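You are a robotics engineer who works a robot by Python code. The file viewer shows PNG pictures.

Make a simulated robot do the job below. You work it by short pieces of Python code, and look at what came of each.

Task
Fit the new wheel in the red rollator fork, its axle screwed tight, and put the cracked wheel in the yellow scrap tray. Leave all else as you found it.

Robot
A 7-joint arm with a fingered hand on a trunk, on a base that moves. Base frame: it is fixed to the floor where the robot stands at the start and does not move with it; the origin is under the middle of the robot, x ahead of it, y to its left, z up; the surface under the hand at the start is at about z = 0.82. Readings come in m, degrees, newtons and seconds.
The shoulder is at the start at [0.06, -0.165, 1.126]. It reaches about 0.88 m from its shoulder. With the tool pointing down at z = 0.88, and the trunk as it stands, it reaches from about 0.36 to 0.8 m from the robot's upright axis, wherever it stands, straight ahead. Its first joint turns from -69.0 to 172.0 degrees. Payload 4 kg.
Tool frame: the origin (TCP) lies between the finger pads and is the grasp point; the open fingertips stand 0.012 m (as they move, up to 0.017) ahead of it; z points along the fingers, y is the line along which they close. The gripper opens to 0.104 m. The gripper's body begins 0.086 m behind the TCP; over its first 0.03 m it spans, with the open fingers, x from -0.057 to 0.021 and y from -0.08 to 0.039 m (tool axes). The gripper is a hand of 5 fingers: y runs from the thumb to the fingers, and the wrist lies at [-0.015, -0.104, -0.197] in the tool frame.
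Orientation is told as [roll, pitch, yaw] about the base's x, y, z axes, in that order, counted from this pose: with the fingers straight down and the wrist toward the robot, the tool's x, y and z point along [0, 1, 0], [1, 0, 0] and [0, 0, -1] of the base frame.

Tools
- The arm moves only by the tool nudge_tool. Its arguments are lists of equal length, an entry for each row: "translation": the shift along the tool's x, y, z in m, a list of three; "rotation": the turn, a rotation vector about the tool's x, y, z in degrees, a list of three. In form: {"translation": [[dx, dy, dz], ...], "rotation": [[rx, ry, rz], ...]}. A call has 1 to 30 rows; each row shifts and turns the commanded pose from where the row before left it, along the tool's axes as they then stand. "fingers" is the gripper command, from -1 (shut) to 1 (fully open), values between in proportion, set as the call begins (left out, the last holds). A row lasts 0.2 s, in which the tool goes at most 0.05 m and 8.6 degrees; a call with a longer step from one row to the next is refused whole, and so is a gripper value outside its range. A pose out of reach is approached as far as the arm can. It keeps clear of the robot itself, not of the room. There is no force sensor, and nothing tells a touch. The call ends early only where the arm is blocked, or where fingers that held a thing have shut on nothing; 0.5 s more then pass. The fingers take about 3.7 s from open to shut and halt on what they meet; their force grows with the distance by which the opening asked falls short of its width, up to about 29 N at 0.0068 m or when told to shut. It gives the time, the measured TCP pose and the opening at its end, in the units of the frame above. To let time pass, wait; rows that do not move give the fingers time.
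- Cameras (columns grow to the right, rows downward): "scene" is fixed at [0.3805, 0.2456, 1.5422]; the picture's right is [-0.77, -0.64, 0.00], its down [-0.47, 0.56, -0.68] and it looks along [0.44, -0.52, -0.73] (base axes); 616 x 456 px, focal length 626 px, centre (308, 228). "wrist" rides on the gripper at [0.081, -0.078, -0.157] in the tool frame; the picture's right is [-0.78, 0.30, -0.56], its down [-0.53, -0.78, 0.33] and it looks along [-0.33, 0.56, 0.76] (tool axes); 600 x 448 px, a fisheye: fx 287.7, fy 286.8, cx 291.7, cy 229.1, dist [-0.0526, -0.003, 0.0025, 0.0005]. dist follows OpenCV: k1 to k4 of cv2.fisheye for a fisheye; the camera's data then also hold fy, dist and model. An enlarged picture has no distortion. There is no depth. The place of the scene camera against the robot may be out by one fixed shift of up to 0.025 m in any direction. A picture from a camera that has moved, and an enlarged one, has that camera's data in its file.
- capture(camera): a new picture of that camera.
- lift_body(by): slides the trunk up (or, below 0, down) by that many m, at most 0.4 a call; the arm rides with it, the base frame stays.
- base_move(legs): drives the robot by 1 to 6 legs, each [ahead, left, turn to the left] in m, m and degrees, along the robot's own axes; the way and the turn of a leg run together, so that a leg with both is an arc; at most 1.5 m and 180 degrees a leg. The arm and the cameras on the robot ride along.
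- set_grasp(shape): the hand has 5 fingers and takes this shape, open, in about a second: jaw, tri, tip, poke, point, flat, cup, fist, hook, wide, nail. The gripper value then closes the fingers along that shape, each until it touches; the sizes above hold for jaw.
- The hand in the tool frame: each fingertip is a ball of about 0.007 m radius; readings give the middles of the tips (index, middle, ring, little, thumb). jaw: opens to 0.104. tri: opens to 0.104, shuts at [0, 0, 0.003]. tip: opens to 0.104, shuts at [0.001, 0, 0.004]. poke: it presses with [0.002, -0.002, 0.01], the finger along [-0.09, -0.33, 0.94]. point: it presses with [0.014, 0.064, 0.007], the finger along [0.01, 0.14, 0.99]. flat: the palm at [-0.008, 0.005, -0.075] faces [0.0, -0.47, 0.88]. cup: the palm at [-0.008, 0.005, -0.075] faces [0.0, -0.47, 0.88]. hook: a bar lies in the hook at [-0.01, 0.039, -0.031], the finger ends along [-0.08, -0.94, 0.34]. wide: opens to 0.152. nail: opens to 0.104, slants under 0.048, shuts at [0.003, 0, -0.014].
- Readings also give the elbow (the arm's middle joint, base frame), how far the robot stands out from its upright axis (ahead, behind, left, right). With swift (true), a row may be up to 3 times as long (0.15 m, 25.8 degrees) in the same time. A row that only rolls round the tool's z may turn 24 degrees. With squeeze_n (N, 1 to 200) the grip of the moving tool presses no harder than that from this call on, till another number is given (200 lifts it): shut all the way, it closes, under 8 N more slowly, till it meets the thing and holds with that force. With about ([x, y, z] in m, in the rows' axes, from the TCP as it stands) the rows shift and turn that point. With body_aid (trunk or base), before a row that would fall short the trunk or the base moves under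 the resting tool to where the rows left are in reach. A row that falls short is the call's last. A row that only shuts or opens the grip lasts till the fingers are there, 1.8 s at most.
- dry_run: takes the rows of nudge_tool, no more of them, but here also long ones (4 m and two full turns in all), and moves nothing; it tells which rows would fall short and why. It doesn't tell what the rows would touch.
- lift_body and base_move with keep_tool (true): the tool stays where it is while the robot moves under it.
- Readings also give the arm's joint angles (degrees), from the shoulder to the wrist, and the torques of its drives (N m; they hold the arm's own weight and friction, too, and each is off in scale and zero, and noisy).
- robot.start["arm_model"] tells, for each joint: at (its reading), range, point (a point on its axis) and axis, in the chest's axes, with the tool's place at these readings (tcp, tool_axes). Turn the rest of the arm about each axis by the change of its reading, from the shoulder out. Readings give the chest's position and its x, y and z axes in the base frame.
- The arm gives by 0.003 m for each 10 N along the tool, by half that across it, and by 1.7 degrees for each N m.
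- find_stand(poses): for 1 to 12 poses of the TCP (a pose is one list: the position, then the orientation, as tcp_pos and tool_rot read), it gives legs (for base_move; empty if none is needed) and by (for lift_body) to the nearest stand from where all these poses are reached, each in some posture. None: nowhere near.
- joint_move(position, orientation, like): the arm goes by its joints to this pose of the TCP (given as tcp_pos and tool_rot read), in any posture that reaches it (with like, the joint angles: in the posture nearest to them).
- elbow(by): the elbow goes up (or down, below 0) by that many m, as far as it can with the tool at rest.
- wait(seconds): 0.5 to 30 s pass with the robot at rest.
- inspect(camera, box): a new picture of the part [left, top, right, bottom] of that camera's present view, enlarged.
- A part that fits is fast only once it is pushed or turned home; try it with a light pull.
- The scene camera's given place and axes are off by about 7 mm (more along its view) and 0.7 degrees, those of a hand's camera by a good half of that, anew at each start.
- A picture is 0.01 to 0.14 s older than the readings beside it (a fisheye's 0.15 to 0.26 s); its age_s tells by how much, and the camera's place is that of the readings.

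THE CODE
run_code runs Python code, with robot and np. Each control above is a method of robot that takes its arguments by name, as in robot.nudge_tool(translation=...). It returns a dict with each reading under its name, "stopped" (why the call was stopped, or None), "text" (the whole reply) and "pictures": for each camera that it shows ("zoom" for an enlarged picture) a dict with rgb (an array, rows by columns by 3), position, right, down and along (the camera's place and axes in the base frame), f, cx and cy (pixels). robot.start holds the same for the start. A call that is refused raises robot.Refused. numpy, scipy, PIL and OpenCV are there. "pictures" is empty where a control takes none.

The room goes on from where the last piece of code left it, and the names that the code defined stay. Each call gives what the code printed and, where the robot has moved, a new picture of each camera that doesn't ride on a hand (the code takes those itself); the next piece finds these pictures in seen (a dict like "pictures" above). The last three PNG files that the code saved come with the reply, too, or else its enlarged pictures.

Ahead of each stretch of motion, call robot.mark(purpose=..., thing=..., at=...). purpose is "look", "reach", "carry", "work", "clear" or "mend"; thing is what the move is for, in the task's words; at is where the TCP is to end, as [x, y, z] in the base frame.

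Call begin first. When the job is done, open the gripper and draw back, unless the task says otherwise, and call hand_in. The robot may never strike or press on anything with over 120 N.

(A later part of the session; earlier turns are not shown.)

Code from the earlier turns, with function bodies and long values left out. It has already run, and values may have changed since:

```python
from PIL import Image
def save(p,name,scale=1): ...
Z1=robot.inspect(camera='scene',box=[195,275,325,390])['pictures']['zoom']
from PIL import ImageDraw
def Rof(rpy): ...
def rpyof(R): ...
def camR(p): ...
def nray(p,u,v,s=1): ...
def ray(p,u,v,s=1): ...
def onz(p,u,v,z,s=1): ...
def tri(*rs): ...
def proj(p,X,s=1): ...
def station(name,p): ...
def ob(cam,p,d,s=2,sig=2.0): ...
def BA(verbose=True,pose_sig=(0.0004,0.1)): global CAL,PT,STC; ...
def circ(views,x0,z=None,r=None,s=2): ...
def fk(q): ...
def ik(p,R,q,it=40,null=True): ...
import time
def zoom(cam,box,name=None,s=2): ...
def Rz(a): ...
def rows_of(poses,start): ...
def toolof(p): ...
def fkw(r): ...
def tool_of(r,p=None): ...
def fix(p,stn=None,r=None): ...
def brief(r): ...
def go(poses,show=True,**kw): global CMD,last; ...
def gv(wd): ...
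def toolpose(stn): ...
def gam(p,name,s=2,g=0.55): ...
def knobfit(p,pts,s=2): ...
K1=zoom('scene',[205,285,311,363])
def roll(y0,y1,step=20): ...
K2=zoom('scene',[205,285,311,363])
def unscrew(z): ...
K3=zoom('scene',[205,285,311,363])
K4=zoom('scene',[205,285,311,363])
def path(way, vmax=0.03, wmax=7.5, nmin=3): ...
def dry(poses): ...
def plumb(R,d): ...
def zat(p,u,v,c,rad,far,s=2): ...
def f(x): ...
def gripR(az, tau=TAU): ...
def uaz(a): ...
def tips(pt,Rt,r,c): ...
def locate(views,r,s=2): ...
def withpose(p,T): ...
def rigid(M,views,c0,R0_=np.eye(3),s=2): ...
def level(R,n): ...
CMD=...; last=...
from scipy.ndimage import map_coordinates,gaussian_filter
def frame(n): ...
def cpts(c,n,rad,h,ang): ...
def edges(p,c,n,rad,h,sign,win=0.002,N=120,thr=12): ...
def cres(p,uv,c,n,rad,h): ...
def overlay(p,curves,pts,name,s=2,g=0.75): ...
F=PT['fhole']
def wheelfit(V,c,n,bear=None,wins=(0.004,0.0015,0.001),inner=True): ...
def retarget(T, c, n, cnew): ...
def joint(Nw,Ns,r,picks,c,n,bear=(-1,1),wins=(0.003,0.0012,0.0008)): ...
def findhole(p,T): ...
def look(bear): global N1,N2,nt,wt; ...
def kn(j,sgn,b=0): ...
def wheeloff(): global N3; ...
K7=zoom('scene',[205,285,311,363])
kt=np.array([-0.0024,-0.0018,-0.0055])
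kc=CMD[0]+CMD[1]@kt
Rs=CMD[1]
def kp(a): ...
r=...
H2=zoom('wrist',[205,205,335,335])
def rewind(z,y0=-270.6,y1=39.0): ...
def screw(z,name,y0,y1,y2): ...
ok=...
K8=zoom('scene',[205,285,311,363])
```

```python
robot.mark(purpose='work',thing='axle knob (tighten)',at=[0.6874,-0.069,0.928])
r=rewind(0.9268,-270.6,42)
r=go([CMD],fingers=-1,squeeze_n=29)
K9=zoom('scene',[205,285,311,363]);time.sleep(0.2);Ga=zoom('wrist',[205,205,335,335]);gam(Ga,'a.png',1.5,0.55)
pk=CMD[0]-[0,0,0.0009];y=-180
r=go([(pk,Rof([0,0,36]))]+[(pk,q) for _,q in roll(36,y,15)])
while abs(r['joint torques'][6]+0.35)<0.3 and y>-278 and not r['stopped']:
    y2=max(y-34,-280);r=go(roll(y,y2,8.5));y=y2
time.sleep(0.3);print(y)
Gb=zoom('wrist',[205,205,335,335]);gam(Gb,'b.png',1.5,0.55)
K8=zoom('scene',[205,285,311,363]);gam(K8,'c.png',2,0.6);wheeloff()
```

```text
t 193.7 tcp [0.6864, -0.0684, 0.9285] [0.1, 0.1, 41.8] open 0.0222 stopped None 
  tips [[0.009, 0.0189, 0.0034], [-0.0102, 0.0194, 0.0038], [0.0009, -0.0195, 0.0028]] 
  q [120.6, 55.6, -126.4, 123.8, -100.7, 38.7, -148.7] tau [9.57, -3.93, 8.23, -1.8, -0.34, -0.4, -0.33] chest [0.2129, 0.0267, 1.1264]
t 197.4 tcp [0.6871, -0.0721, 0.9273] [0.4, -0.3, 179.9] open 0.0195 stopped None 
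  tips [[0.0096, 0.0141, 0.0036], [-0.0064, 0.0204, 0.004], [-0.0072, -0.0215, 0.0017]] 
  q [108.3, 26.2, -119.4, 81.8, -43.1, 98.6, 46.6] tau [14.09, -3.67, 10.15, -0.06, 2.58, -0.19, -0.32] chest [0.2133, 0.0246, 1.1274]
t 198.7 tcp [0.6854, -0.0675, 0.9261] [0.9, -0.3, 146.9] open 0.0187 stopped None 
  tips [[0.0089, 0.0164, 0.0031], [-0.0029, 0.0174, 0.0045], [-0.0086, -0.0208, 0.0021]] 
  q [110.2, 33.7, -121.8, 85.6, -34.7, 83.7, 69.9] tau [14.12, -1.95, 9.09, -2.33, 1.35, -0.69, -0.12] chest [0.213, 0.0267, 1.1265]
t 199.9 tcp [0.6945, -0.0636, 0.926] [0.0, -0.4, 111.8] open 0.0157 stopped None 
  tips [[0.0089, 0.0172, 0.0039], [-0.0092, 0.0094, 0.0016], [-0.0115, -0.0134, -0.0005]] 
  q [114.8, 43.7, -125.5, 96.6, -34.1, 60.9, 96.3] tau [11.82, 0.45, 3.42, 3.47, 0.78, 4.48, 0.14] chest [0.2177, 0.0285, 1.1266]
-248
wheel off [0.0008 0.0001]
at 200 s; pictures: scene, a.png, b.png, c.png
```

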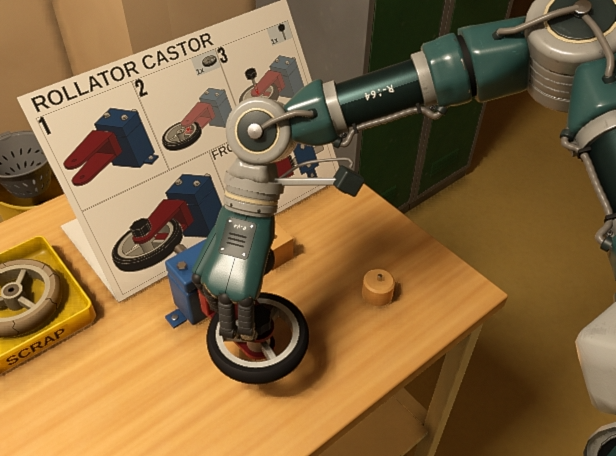

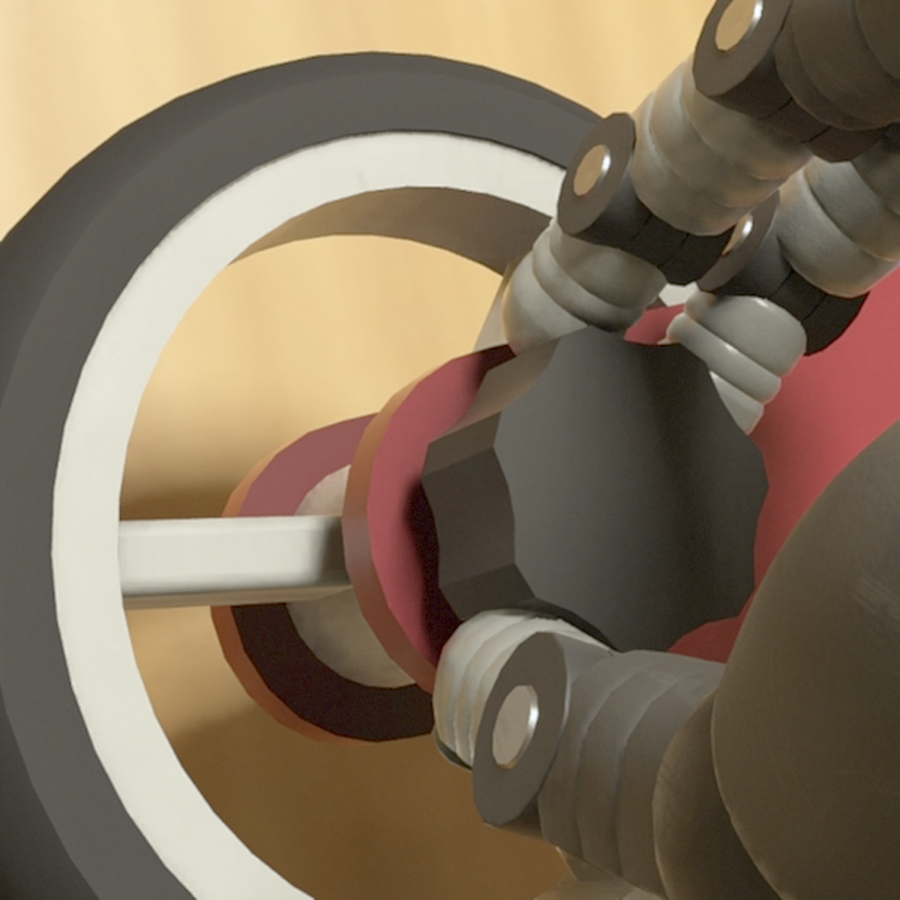

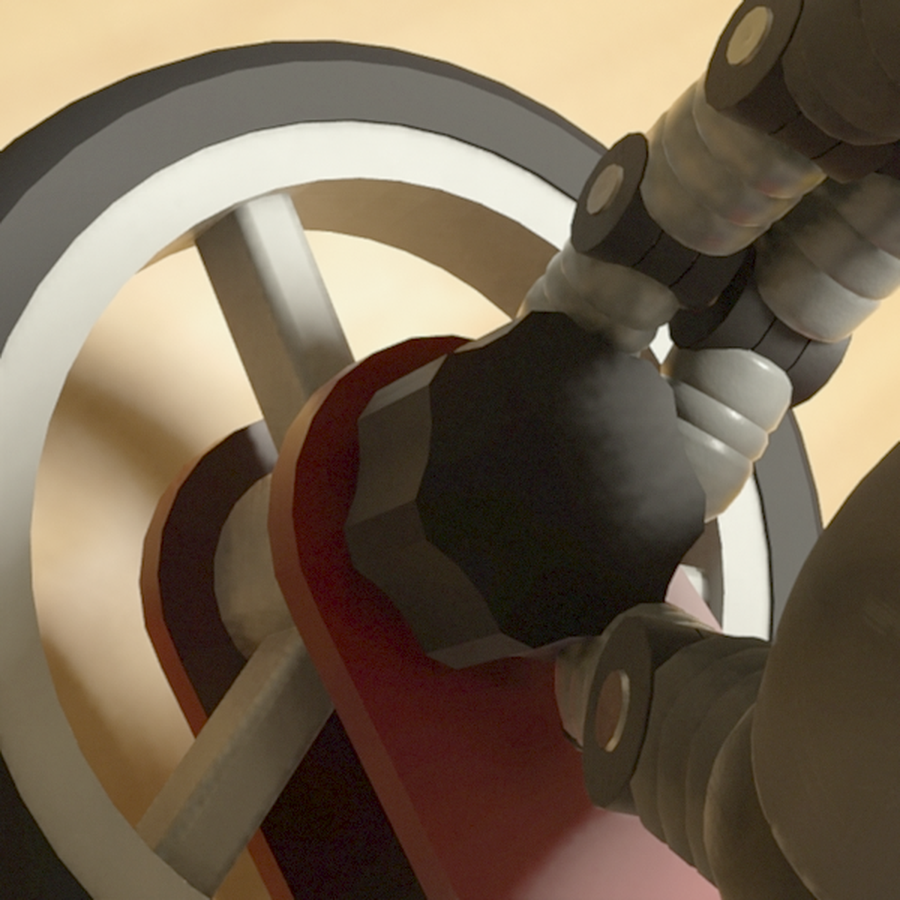

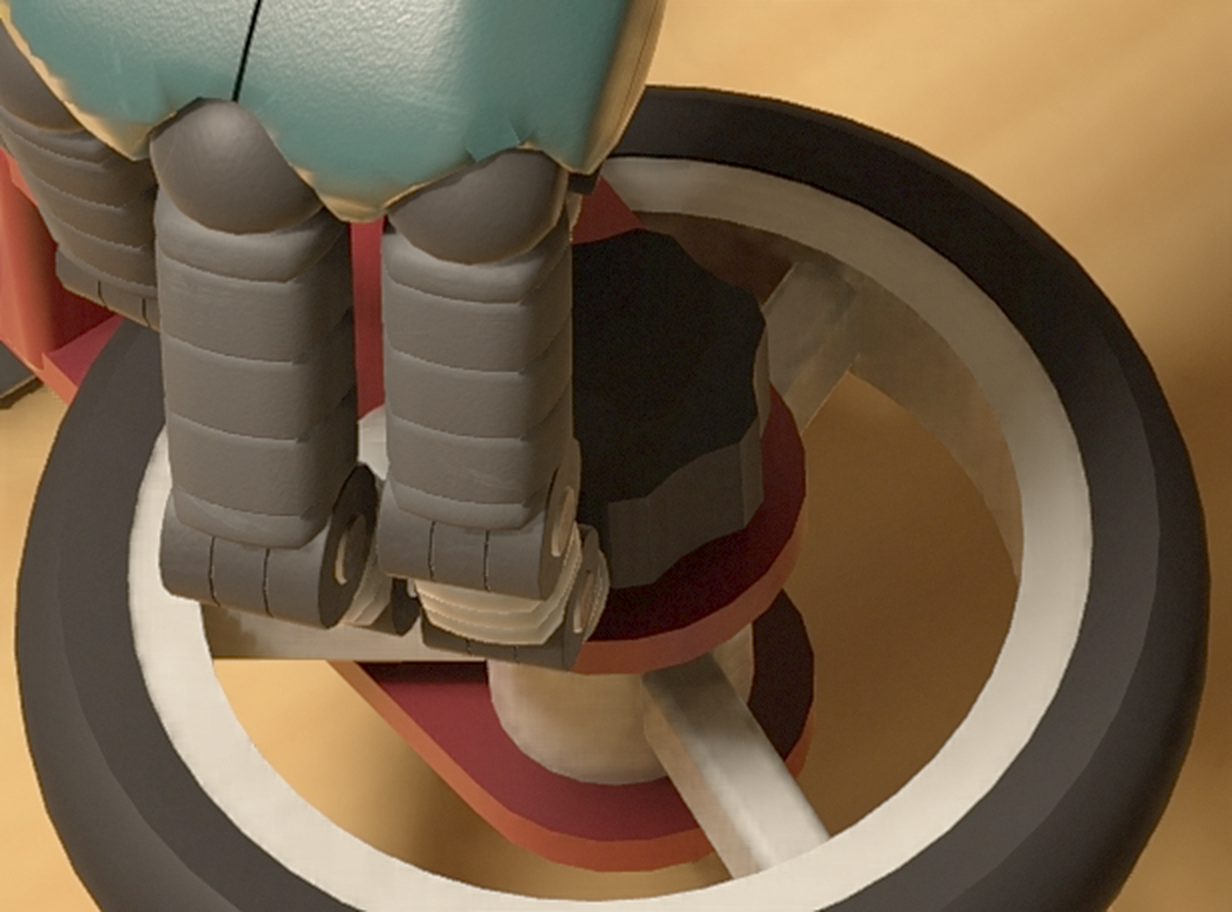

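```python
robot.mark(purpose='clear',thing='axle knob',at=[0.6874,-0.069,0.928])
r=go([CMD],fingers=gv(0.053));time.sleep(0.3)
K10=zoom('scene',[205,285,311,363]);gam(K10,'a.png',2,0.6)
Gc=zoom('wrist',[205,205,335,335]);gam(Gc,'b.png',2,0.5);wheeloff();gam(Z1,'c.png',2,0.6)
```

```text
t 201.0 tcp [0.6867, -0.068, 0.9269] [0.3, -0.1, 112.0] open 0.0536 stopped None 
  tips [[0.01, 0.0345, 0.0035], [-0.0084, 0.0329, 0.0046], [0.0, -0.0352, 0.0023]] 
  q [115.0, 43.7, -125.7, 97.0, -34.3, 61.2, 96.7] tau [12.38, -2.42, 8.12, -1.57, 0.48, 0.0, -0.31] chest [0.2121, 0.0257, 1.1284]
wheel off [0.0009 0.0002]
at 201 s; pictures: scene, a.png, b.png, c.png
```

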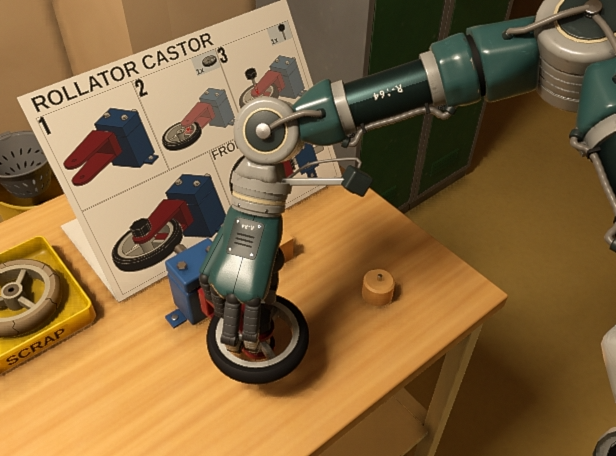

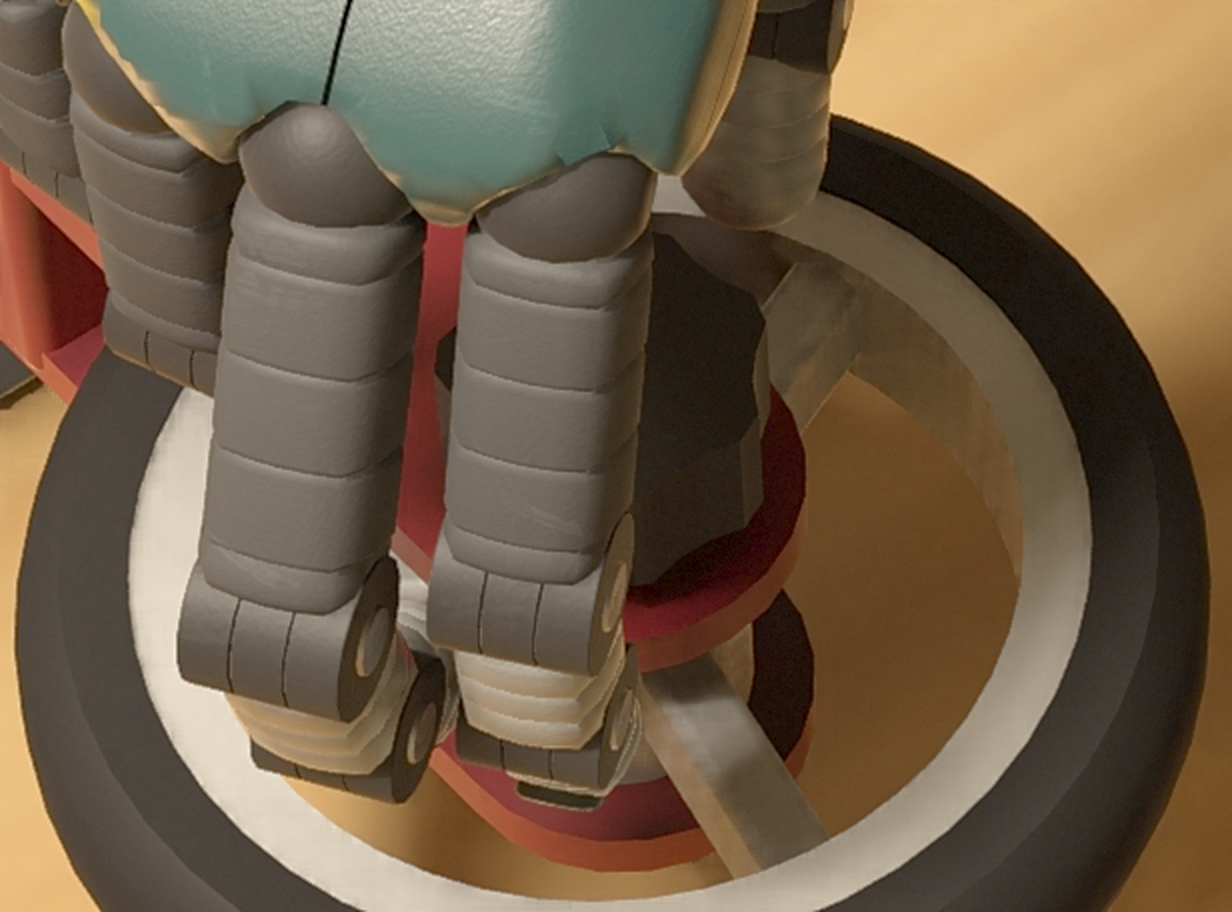

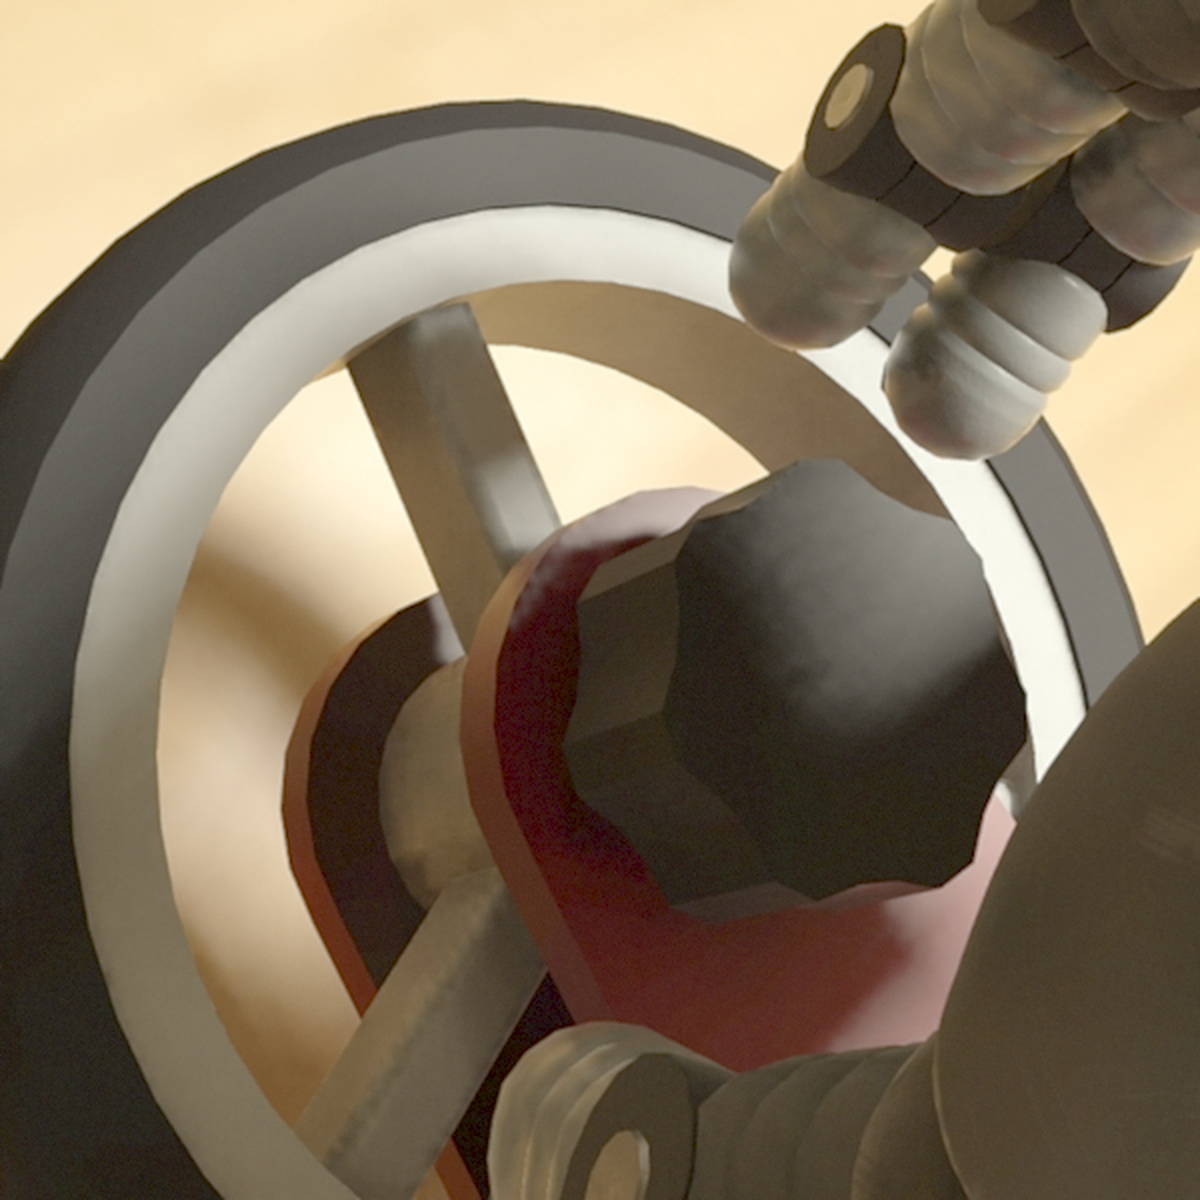

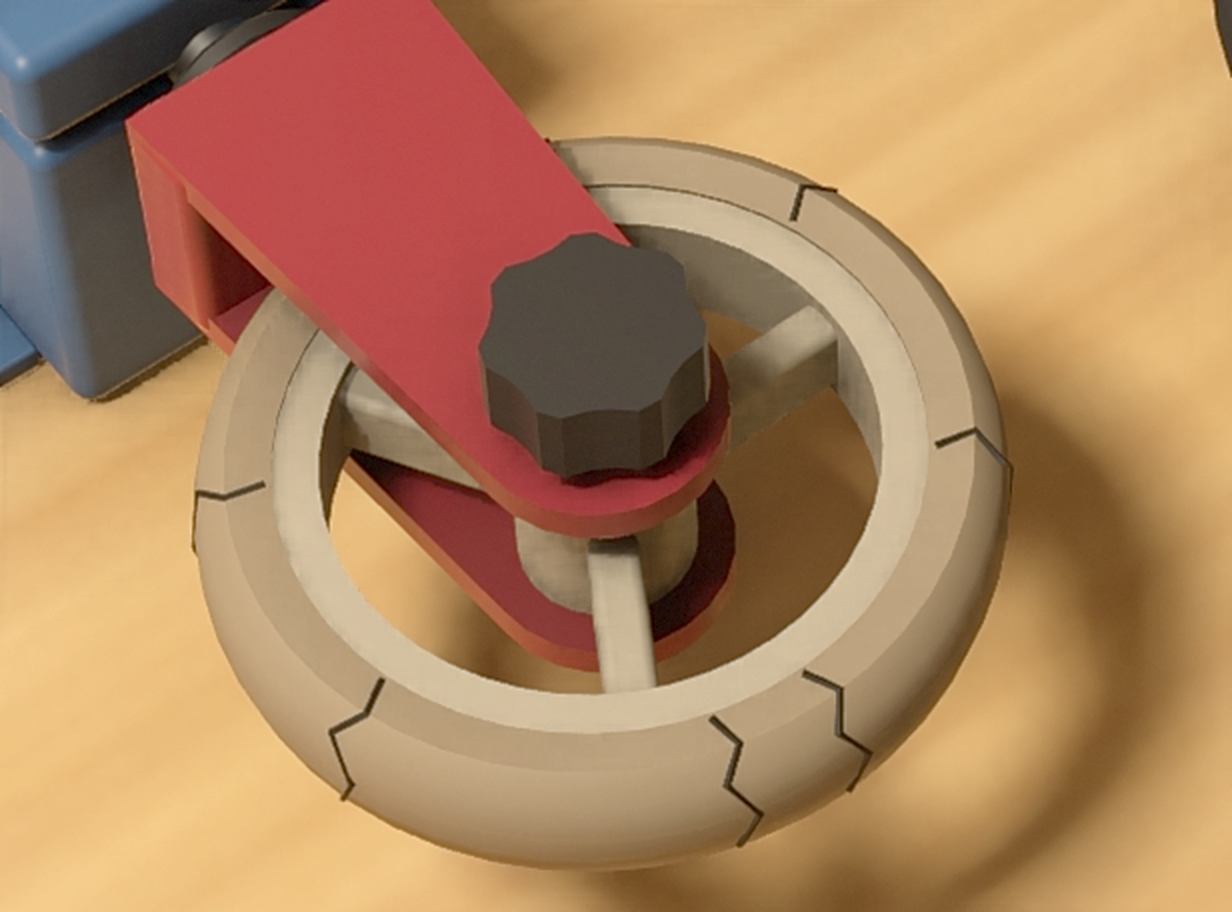

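```python
def prof(a):
    t=(np.degrees(a)+180/7)%(360/7)-180/7;u=np.clip((180/7-np.abs(t))/(180/7-7.2),0,1);return 1-u*u
def kfit(p,phi,z0,sect):
    p=fix(p);g=gaussian_filter(np.asarray(p['rgb'],float)[:,:,0],0.6);A=np.concatenate([np.radians(np.arange(a,b,1.0)) for a,b in sect])
    def P(x,dr=0):
        rr=0.017-0.0014*prof(A-np.radians(x[1]))+dr;return proj(p,np.c_[F[0]+rr*np.cos(A),F[1]+rr*np.sin(A),F[2]+x[0]+0*A])
    def score(x):
        a=P(x,0.0002);b=P(x,-0.0002);s=lambda q:map_coordinates(g,[q[:,1]-.5,q[:,0]-.5],order=1);return np.mean(s(a)-s(b))
    G=[(score((z,f_)),z,f_) for z in z0+np.arange(-0.0015,0.0015,0.00003) for f_ in phi+np.arange(-8,8,0.5)]
    b=max(G);return round(b[1]*1000,2),round(b[2],1)
S=[(-78,-38)]
for n,p,phi,z in [('start',Z1,10,.019),('284',K1,38,.020),('593',K2,39,.021),('901',K3,38,.022),('1210',K4,35,.023),('seated',K7,40,.024),('before last',K9,42,.020),('final',K8,39,.019)]:
    print(n,kfit(p,phi,z,S),kfit(p,phi,z,[(-78,-5)]) if n!='final' else '')
im=Image.new('RGB',(1500,1000))
for i,p in enumerate([K1,K9,K8]):
    a=Image.fromarray((255*(np.asarray(p['rgb'])/255.)**0.55).astype(np.uint8)).crop((290,105,390,305)).resize((500,1000),Image.BICUBIC);im.paste(a,(500*i,0))
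d=ImageDraw.Draw(im)
for y_ in (45,940): d.line([0,y_,1500,y_],fill=(0,255,0))
im.save('a.png')
```

```text
start (np.float64(19.75), np.float64(10.0)) (np.float64(19.69), np.float64(9.5))
284 (np.float64(20.72), np.float64(38.0)) (np.float64(20.84), np.float64(38.0))
593 (np.float64(21.87), np.float64(39.5)) (np.float64(21.96), np.float64(39.0))
901 (np.float64(23.08), np.float64(38.0)) (np.float64(23.08), np.float64(38.5))
1210 (np.float64(24.14), np.float64(35.0)) (np.float64(24.14), np.float64(35.5))
seated (np.float64(24.9), np.float64(40.5)) (np.float64(24.9), np.float64(40.5))
before last (np.float64(20.54), np.float64(38.0)) (np.float64(20.63), np.float64(38.0))
final (np.float64(19.87), np.float64(39.0))
at 201 s; pictures: a.png
```

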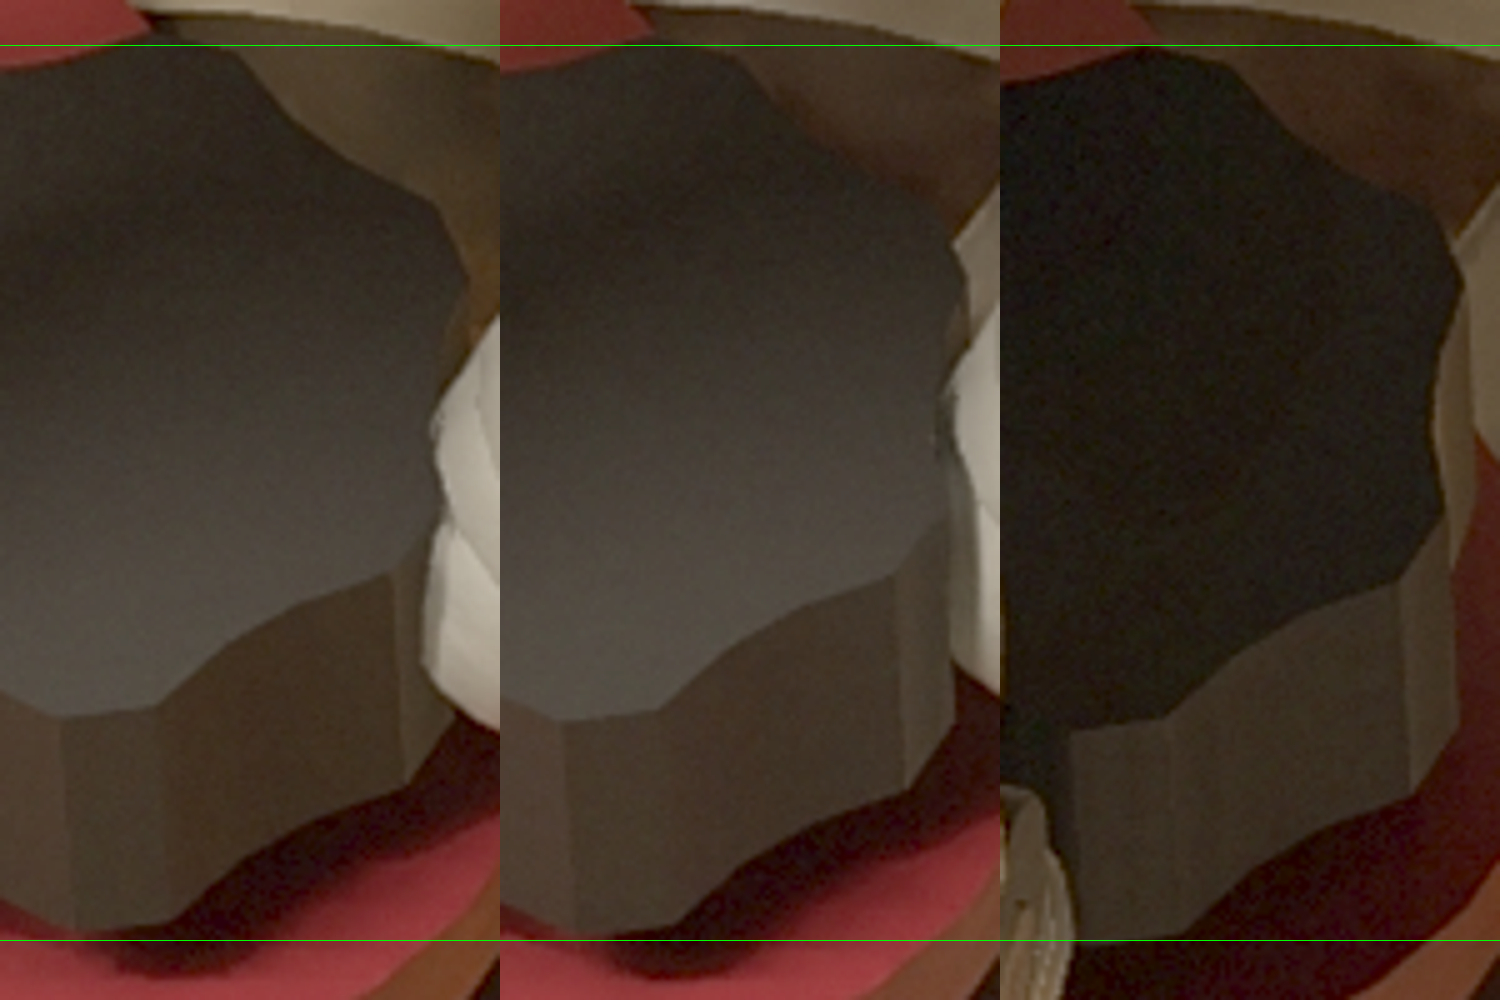

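```python
def wrench(q,dt,r):
    P,R,ps,ax=fk(q);C=np.array(r['chest axes']).T;K=P+C.T@(np.r_[F[:2],0.925]-np.array(r['tcp_pos']))
    Jt=np.c_[np.cross(ax,K-ps),ax];sg=np.array([.45,.6,.4,.4,.1,.1,.03])
    A=np.r_[Jt/sg[:,None],np.diag([.01,.01,.01,1/.3,1/.3,.1])];b=np.r_[np.array(dt)/sg,np.zeros(6)]
    x=np.linalg.lstsq(A,b,rcond=None)[0];return x.round(2),np.sqrt(np.diag(np.linalg.inv(A.T@A))).round(2)
rr=dict(last);rr['tcp_pos']=[0.6945,-0.0636,0.926]
print(wrench([114.8,43.7,-125.5,96.6,-34.1,60.9,96.3],np.array([11.82,0.45,3.42,3.47,0.78,4.48,0.14])-np.array(last['joint torques']),rr))
print(kfit(K10,39,.019,[(-125,-72)]),kfit(K8,39,.019,[(-125,-72)]),kfit(K9,38,.020,[(-125,-72)]),kfit(K1,38,.020,[(-125,-72)]),kfit(Z1,10,.019,[(-125,-72)]))
```

```text
(array([-17.89, -12.43,   3.91,   0.25,  -0.34,   0.08]), array([1.21, 0.96, 0.79, 0.19, 0.25, 0.14]))
(np.float64(19.51), np.float64(40.0)) (np.float64(19.51), np.float64(40.0)) (np.float64(20.06), np.float64(38.0)) (np.float64(20.42), np.float64(38.5)) (np.float64(19.99), np.float64(12.0))
at 201 s; pictures: none, as the robot has not moved
```

```python
def kangle(p,r,yaw):
    q=fix(p,r=r);g=np.sqrt(gaussian_filter(np.asarray(p['rgb'],float)[:,:,0],1.0));A=np.radians(np.arange(yaw-170,yaw+45,1.5))
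    def score(x):
        v=[]
        for dr in (0.0004,-0.0004):
            rr=0.017-0.0014*prof(A-np.radians(x[2]))+dr;u=proj(q,np.c_[F[0]+x[0]+rr*np.cos(A),F[1]+x[1]+rr*np.sin(A),F[2]+0.0195+0*A]);v.append(map_coordinates(g,[u[:,1]-.5,u[:,0]-.5],order=1))
        return np.mean(np.sqrt(np.abs(v[0]-v[1])))
    b=max((score((a,b_,f_)),a,b_,f_) for a in np.arange(-.003,.0031,.0004) for b_ in np.arange(-.003,.0031,.0004) for f_ in np.arange(-5,46,3))
    b=max((score((a,b_,f_)),a,b_,f_) for a in b[1]+np.arange(-.0004,.00041,.0001) for b_ in b[2]+np.arange(-.0004,.00041,.0001) for f_ in b[3]+np.arange(-4,4.1,0.5))
    return np.array(b)
print('before',kangle(Gc,last,-248))
robot.mark(purpose='work',thing='axle knob (tighten)',at=[0.6874,-0.069,0.928])
pk=np.array([0.6858,-0.0684,0.9265])
r=go([(pk,Rof([0,0,y_])) for y_ in (-241,-233,-225,-218,-216)],fingers=gv(0.044));rfree=r
r=go([CMD],fingers=-1,squeeze_n=200)
r=go([(pk,Rof([0,0,y_])) for y_ in (-220,-224,-228,-232,-235,-236)]);time.sleep(0.3)
Gd=zoom('wrist',[205,205,335,335]);gam(Gd,'b.png',2,0.5);print('after',kangle(Gd,last,-236))
print(wrench(r['joint angles'],np.array(r['joint torques'])-np.array([12.6,-2.0,7.8,-1.9,0.5,0.1,-0.32]),r))
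K11=zoom('scene',[205,285,311,363]);gam(K11,'a.png',2,0.6)
```

```text
before [ 1.8815  0.0011 -0.0001 38.5   ]
t 202.2 tcp [0.6862, -0.0697, 0.9276] [-0.2, -0.3, 143.9] open 0.043 stopped None 
  tips [[0.0075, 0.0283, 0.0045], [-0.009, 0.029, 0.0038], [0.0001, -0.0306, 0.0023]] 
  q [109.5, 35.8, -120.0, 86.8, -35.8, 82.1, 72.4] tau [13.08, -2.41, 7.88, -1.96, 0.62, 0.35, -0.29] chest [0.2123, 0.026, 1.1284]
t 203.9 tcp [0.6861, -0.0695, 0.9277] [-0.1, -0.3, 143.8] open 0.0196 stopped None 
  tips [[0.0102, 0.0168, 0.005], [-0.0092, 0.0175, 0.004], [0.0005, -0.022, 0.0034]] 
  q [109.5, 35.8, -120.0, 86.8, -35.7, 82.1, 72.6] tau [13.53, -2.09, 7.66, -1.82, 0.48, 0.38, -0.34] chest [0.2121, 0.0261, 1.1284]
t 205.6 tcp [0.6848, -0.0705, 0.9277] [0.4, 0.1, 124.9] open 0.0179 stopped None 
  tips [[0.0084, 0.0145, 0.0037], [-0.0086, 0.0189, 0.0045], [-0.0081, -0.0217, 0.0021]] 
  q [112.8, 40.5, -123.6, 92.6, -34.0, 70.1, 86.6] tau [12.86, -4.18, 10.87, -4.03, 1.16, -1.57, -0.24] chest [0.2112, 0.0247, 1.1274]
after [ 1.6925  0.0011 -0.0006 38.5   ]
(array([ 6.57,  6.93,  0.69, -0.19,  0.46, -0.14]), array([1.21, 0.93, 0.77, 0.19, 0.25, 0.13]))
at 206 s; pictures: scene, b.png, a.png
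```

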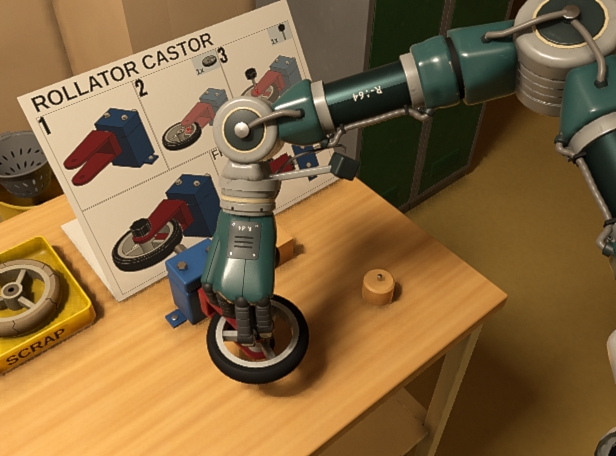

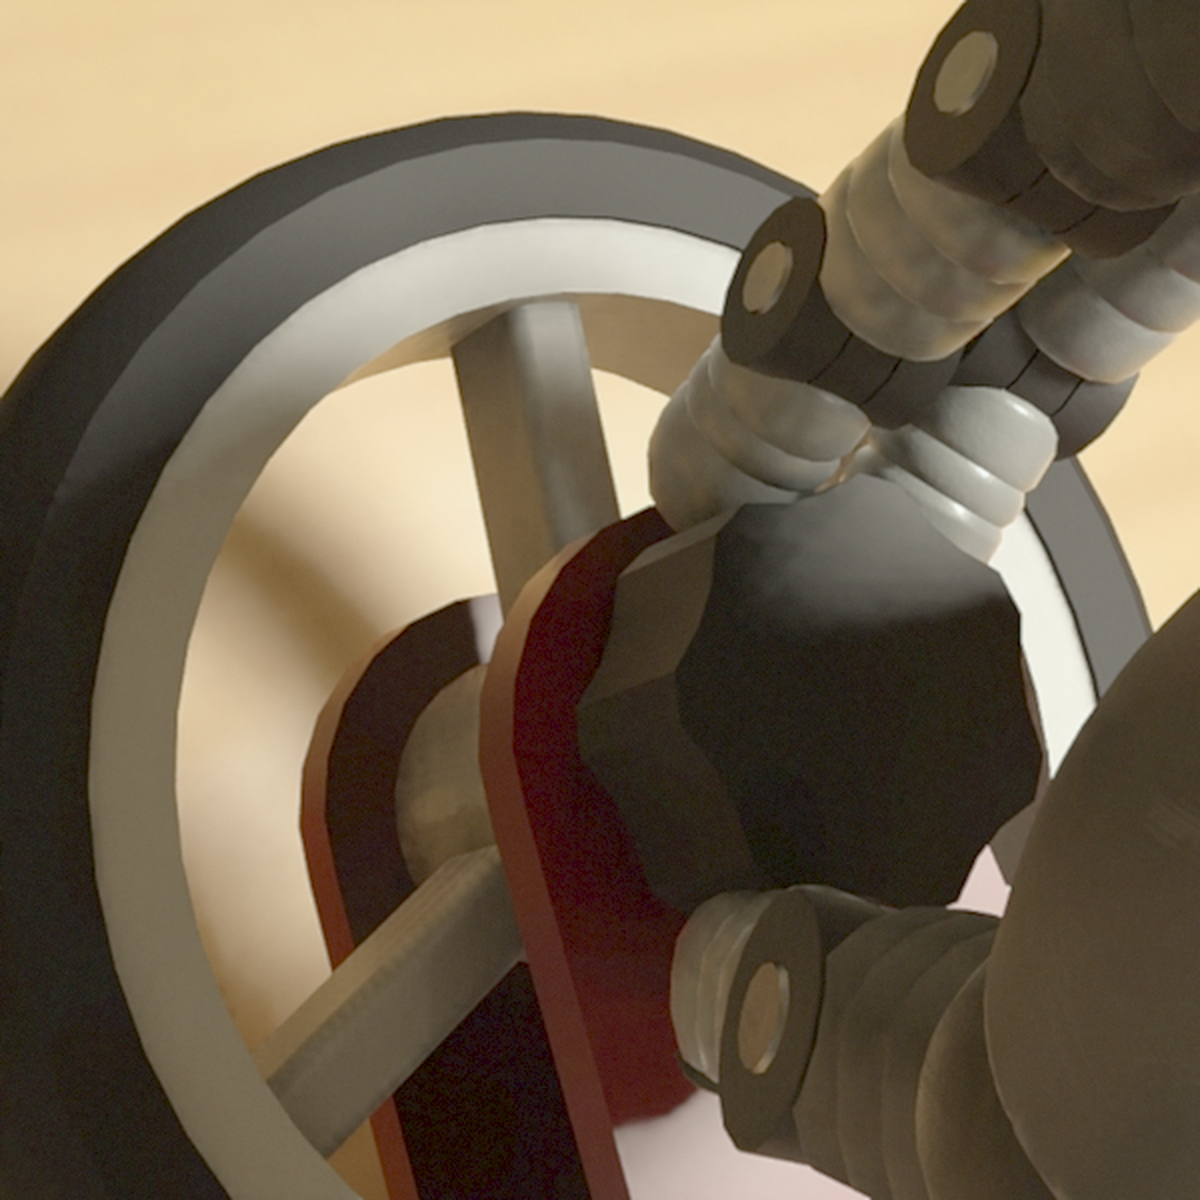

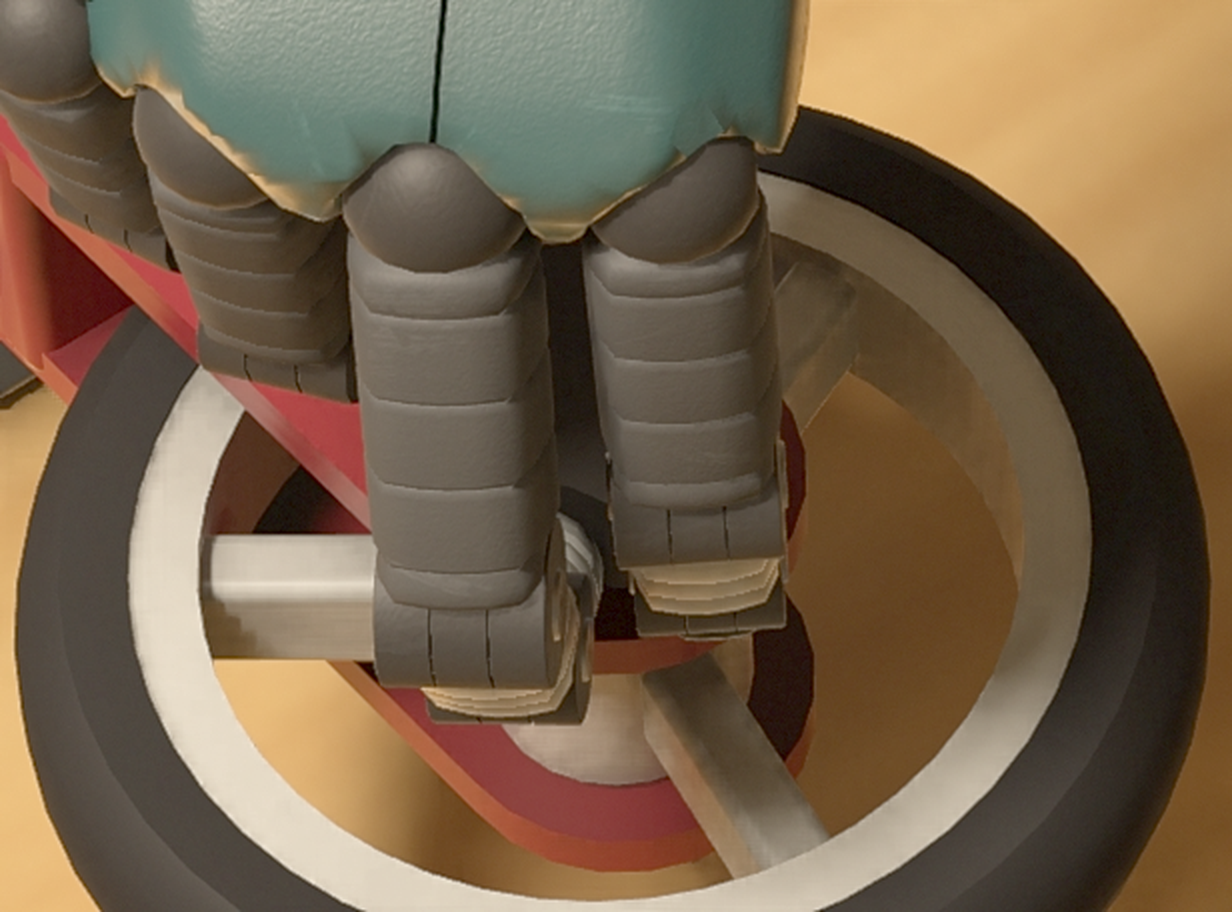

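```python
def wr(q,dt,tcp,msig):
    P,R,ps,ax=fk(q);K=P+(np.r_[F[:2],0.924]-np.array(tcp))
    Jt=np.c_[np.cross(ax,K-ps),ax];dt=np.array(dt);sg=np.hypot([.55,.8,.45,.5,.13,.13,.035],0.08*dt)
    A=np.r_[Jt/sg[:,None],np.diag([.01,.01,.01,1/msig,1/msig,.1])];b=np.r_[dt/sg,np.zeros(6)]
    x=np.linalg.lstsq(A,b,rcond=None)[0];print(x.round(2),np.sqrt(np.diag(np.linalg.inv(A.T@A))).round(2),((A@x-b)[:7]).round(1));return Jt
# gravity model from the unloaded readings so far
FREE=[([83.9,43.6,-55.2,118.2,-116.0,105.1,-118.4],[11.27,0.2,7.42,-0.24,-0.75,-0.23,-0.32]),([118.6,42.9,-125.5,95.7,-31.8,65.4,95.4],[12.11,-2.88,7.94,-2.0,0.52,-0.03,-0.3]),([115.5,43.2,-126.3,96.3,-33.4,62.5,93.9],[12.02,-2.52,8.13,-2.01,0.58,0.13,-0.35]),([118.0,50.1,-126.8,105.8,-43.3,47.2,121.1],[10.45,-4.54,8.78,-1.91,0.43,-0.26,-0.33]),([115.0,43.7,-125.7,97.0,-34.3,61.2,96.7],[12.38,-2.42,8.12,-1.57,0.48,0.0,-0.31]),([109.5,35.8,-120.0,86.8,-35.8,82.1,72.4],[13.08,-2.41,7.88,-1.96,0.62,0.35,-0.29])]
g1_=np.mean([FREE[i][1] for i in (1,2,4)],0);g2_=np.array(FREE[5][1]);g2_[6]=-0.32
for m in (0.03,0.15,0.5):
    Jt=wr(last['joint angles'],np.array(last['joint torques'])-(0.63*g1_+0.37*g2_),last['tcp_pos'],m)
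print(Jt.round(3))
for m in (0.03,0.15,0.5): wr([110.2,33.7,-121.8,85.6,-34.7,83.7,69.9],np.array([14.12,-1.95,9.09,-2.33,1.35,-0.69,-0.12])-g2_,[0.6854,-0.0675,0.9261],m)
print(fkw(rfree),fkw(last))
```

```text
[ 4.84  5.99  0.5  -0.    0.   -0.41] [0.65 0.79 0.99 0.03 0.03 0.05] [ 1.5  0.6 -1.4  1.5  0.  -0.8 -0.1]
[ 5.14  6.07  0.47 -0.02  0.07 -0.38] [0.9  0.95 0.99 0.14 0.15 0.09] [ 1.5  0.6 -1.4  1.5  0.  -0.7 -0.1]
[ 7.12  6.7   0.3  -0.13  0.51 -0.16] [1.84 1.35 1.   0.27 0.39 0.2 ] [ 1.3  0.2 -1.4  1.   0.1 -0.6 -0.1]
[[ 0.201  0.001  0.416  0.    -1.     0.002]
 [ 0.063 -0.305  0.027  0.39  -0.002 -0.921]
 [ 0.11   0.265  0.317  0.7   -0.649  0.298]
 [-0.375  0.15  -0.067  0.006  0.423  0.906]
 [-0.11   0.159  0.098  0.681  0.661 -0.314]
 [-0.186 -0.123  0.017 -0.404  0.697  0.592]
 [-0.037 -0.013  0.007 -0.342  0.485 -0.805]]
[ 1.68  3.84  1.24  0.   -0.   -0.43] [0.64 0.63 0.91 0.03 0.03 0.05] [-0.3 -1.4  0.5 -0.4 -0.3  0.3  0.1]
[ 1.54  3.54  1.24  0.08 -0.02 -0.47] [0.89 0.83 0.91 0.13 0.14 0.09] [-0.3 -1.3  0.4 -0.5 -0.2  0.3  0.1]
[ 0.44  2.51  1.32  0.31 -0.24 -0.62] [1.84 1.27 0.93 0.26 0.39 0.17] [-0.3 -0.6  0.2 -0.5 -0.   0.2  0. ]
(array([ 0.6843, -0.0675,  0.9305]), array([ -0.1574,   0.0853, 143.9362])) (array([ 0.6817, -0.0686,  0.9291]), array([  0.372 ,   0.348 , 124.8516]))
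at 206 s; pictures: none, as the robot has not moved
```

```python
robot.mark(purpose='clear',thing='axle knob',at=[0.57,-0.24,1.04])
r=go([CMD],fingers=gv(0.055))
p0,Rc=CMD
poses=path([(p0+[0,0,0.05],Rc),([0.57,-0.24,1.04],gripR(-225,10))],vmax=0.025)
if dry(poses): r=go(poses,fingers=1)
time.sleep(0.3)
Zf=zoom('scene',[195,275,325,390]);gam(Zf,'a.png',2,0.65);wheeloff()
Kf=zoom('scene',[205,285,311,363])
print(kfit(Zf,39,.0195,[(-120,30)]),kfit(Kf,39,.0195,[(-120,30)]),kfit(Z1,10,.0195,[(-120,30)]))
J5=zoom('scene',[0,220,140,380]);gam(J5,'b.png',1.5,0.8)
wc=robot.capture(camera='wrist')['pictures']['wrist'];save(wc,'c.png',2)
```

```text
t 207.3 tcp [0.6874, -0.0677, 0.9277] [0.0, 0.2, 124.0] open 0.0551 stopped None 
  tips [[0.0095, 0.0349, 0.0049], [-0.0091, 0.0337, 0.0036], [-0.0004, -0.0361, 0.0034]] 
  q [113.0, 40.8, -123.6, 92.9, -34.0, 69.3, 87.1] tau [12.1, -2.52, 7.99, -1.93, 0.61, 0.17, -0.34] chest [0.2117, 0.0256, 1.1269]
every row is in reach
t 210.3 tcp [0.5699, -0.2394, 1.0414] [-0.3, 9.9, 134.8] open 0.0963 stopped None 
  tips [[0.008, 0.0588, 0.0029], [-0.01, 0.0586, 0.0035], [0.0009, -0.0603, 0.0013]] 
  q [138.0, 71.4, -123.4, 112.0, -45.3, 99.1, 86.4] tau [6.61, -10.18, 7.35, -2.26, 0.51, 0.19, -0.29] chest [0.2115, 0.026, 1.1271]
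wheel off [0.0008 0.0001]
(np.float64(19.68), np.float64(38.5)) (np.float64(19.74), np.float64(38.5)) (np.float64(19.74), np.float64(9.0))
at 215 s; pictures: scene, a.png, b.png, c.png
```

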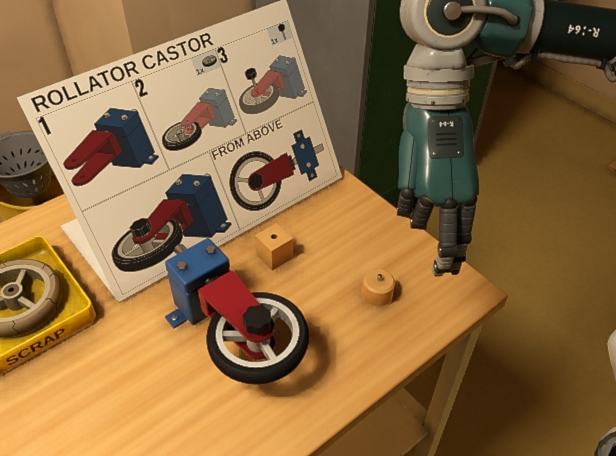

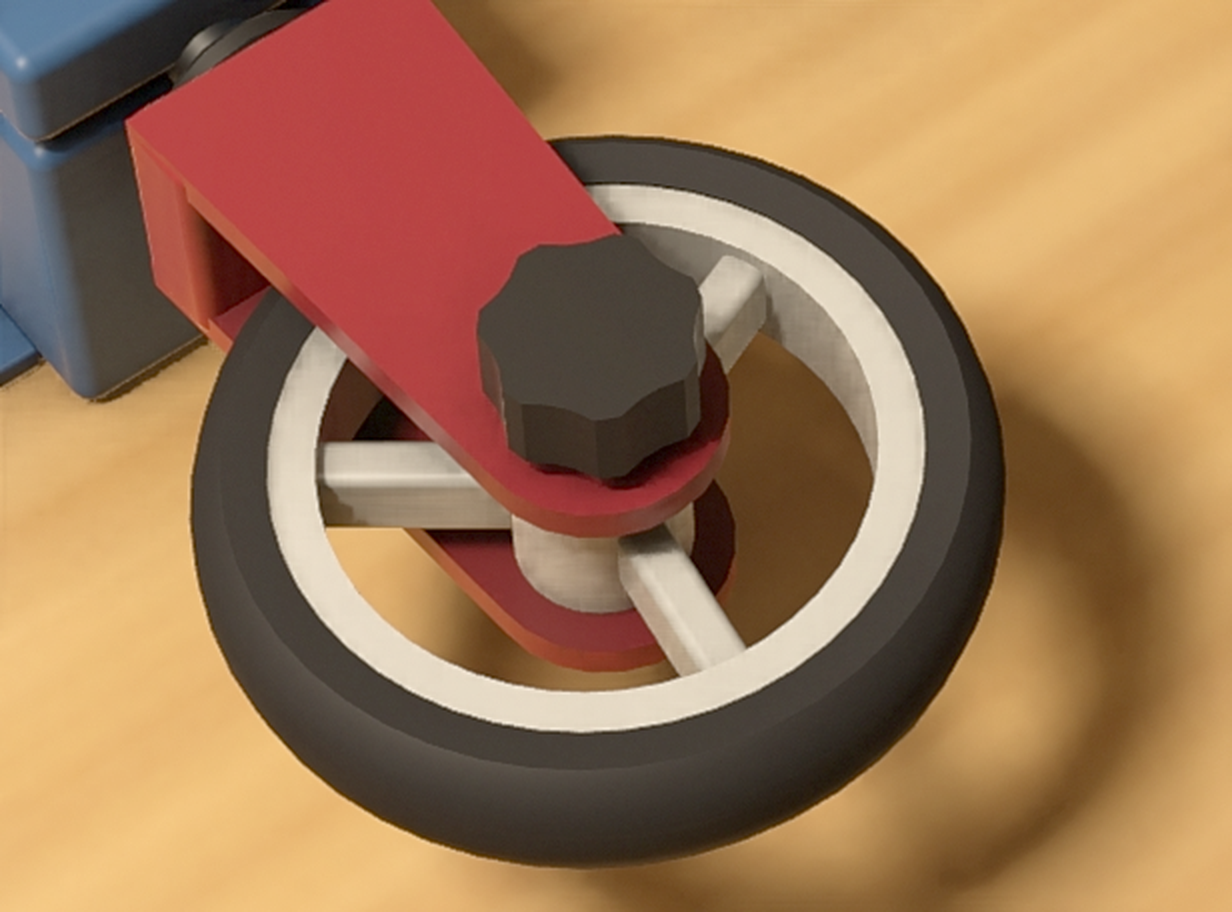

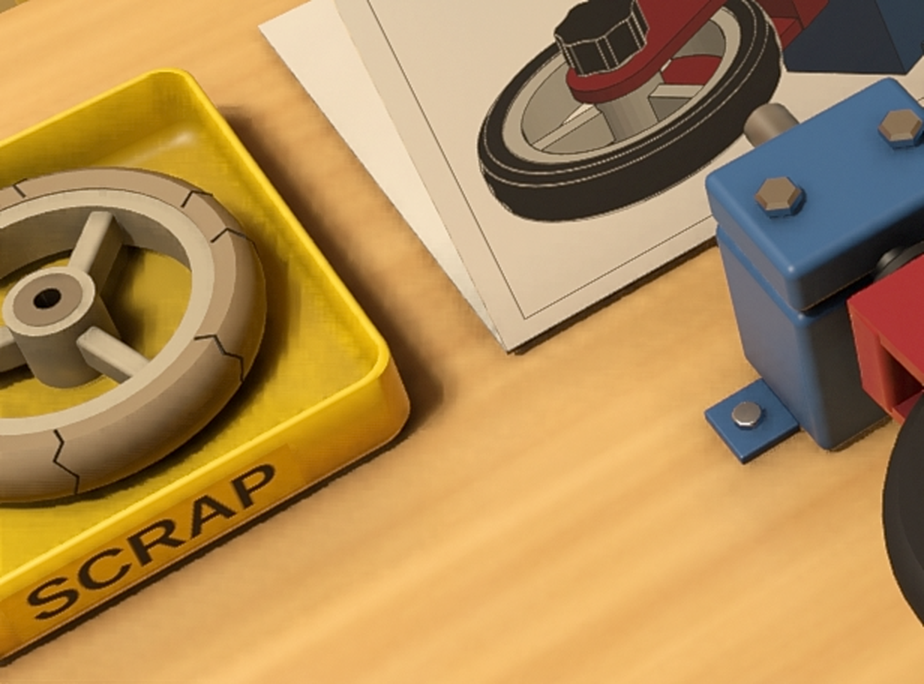

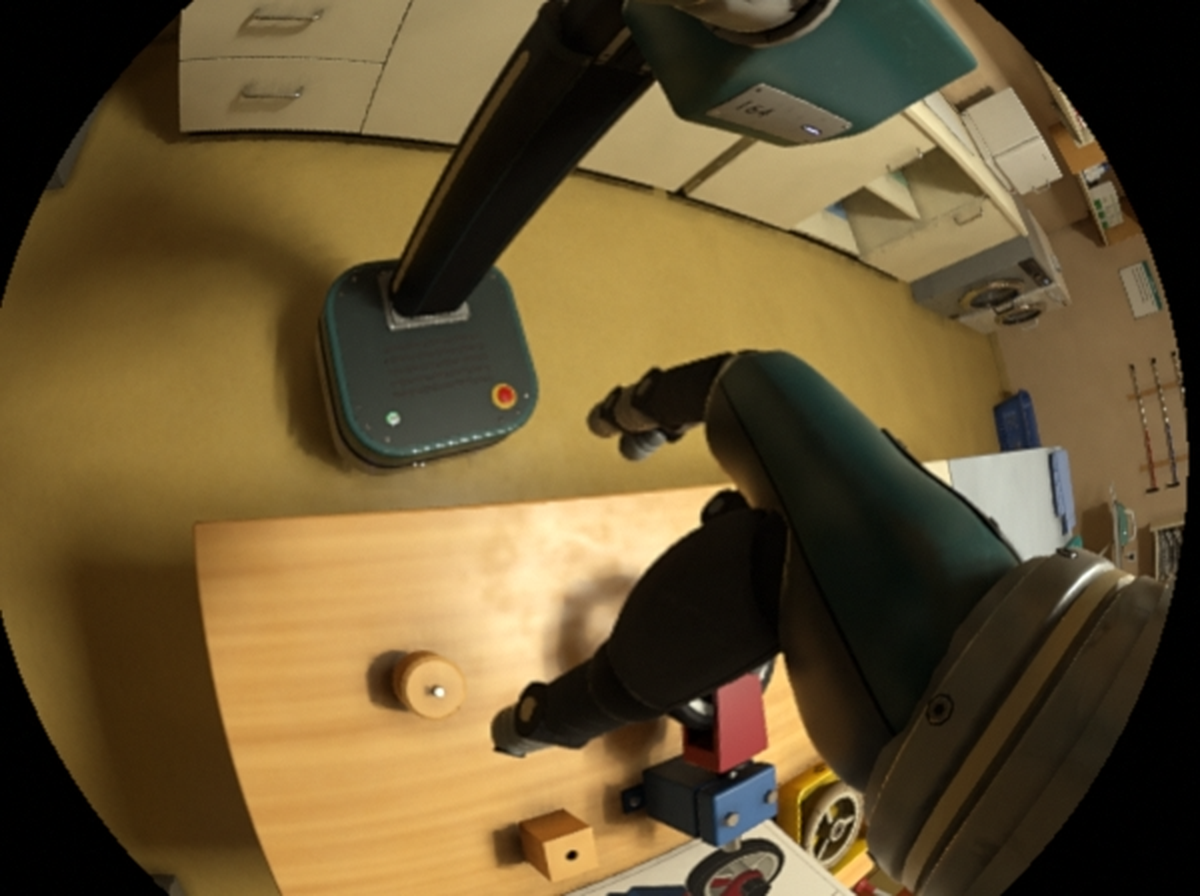

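Request:
hand_in()

```text
Handed in.
```

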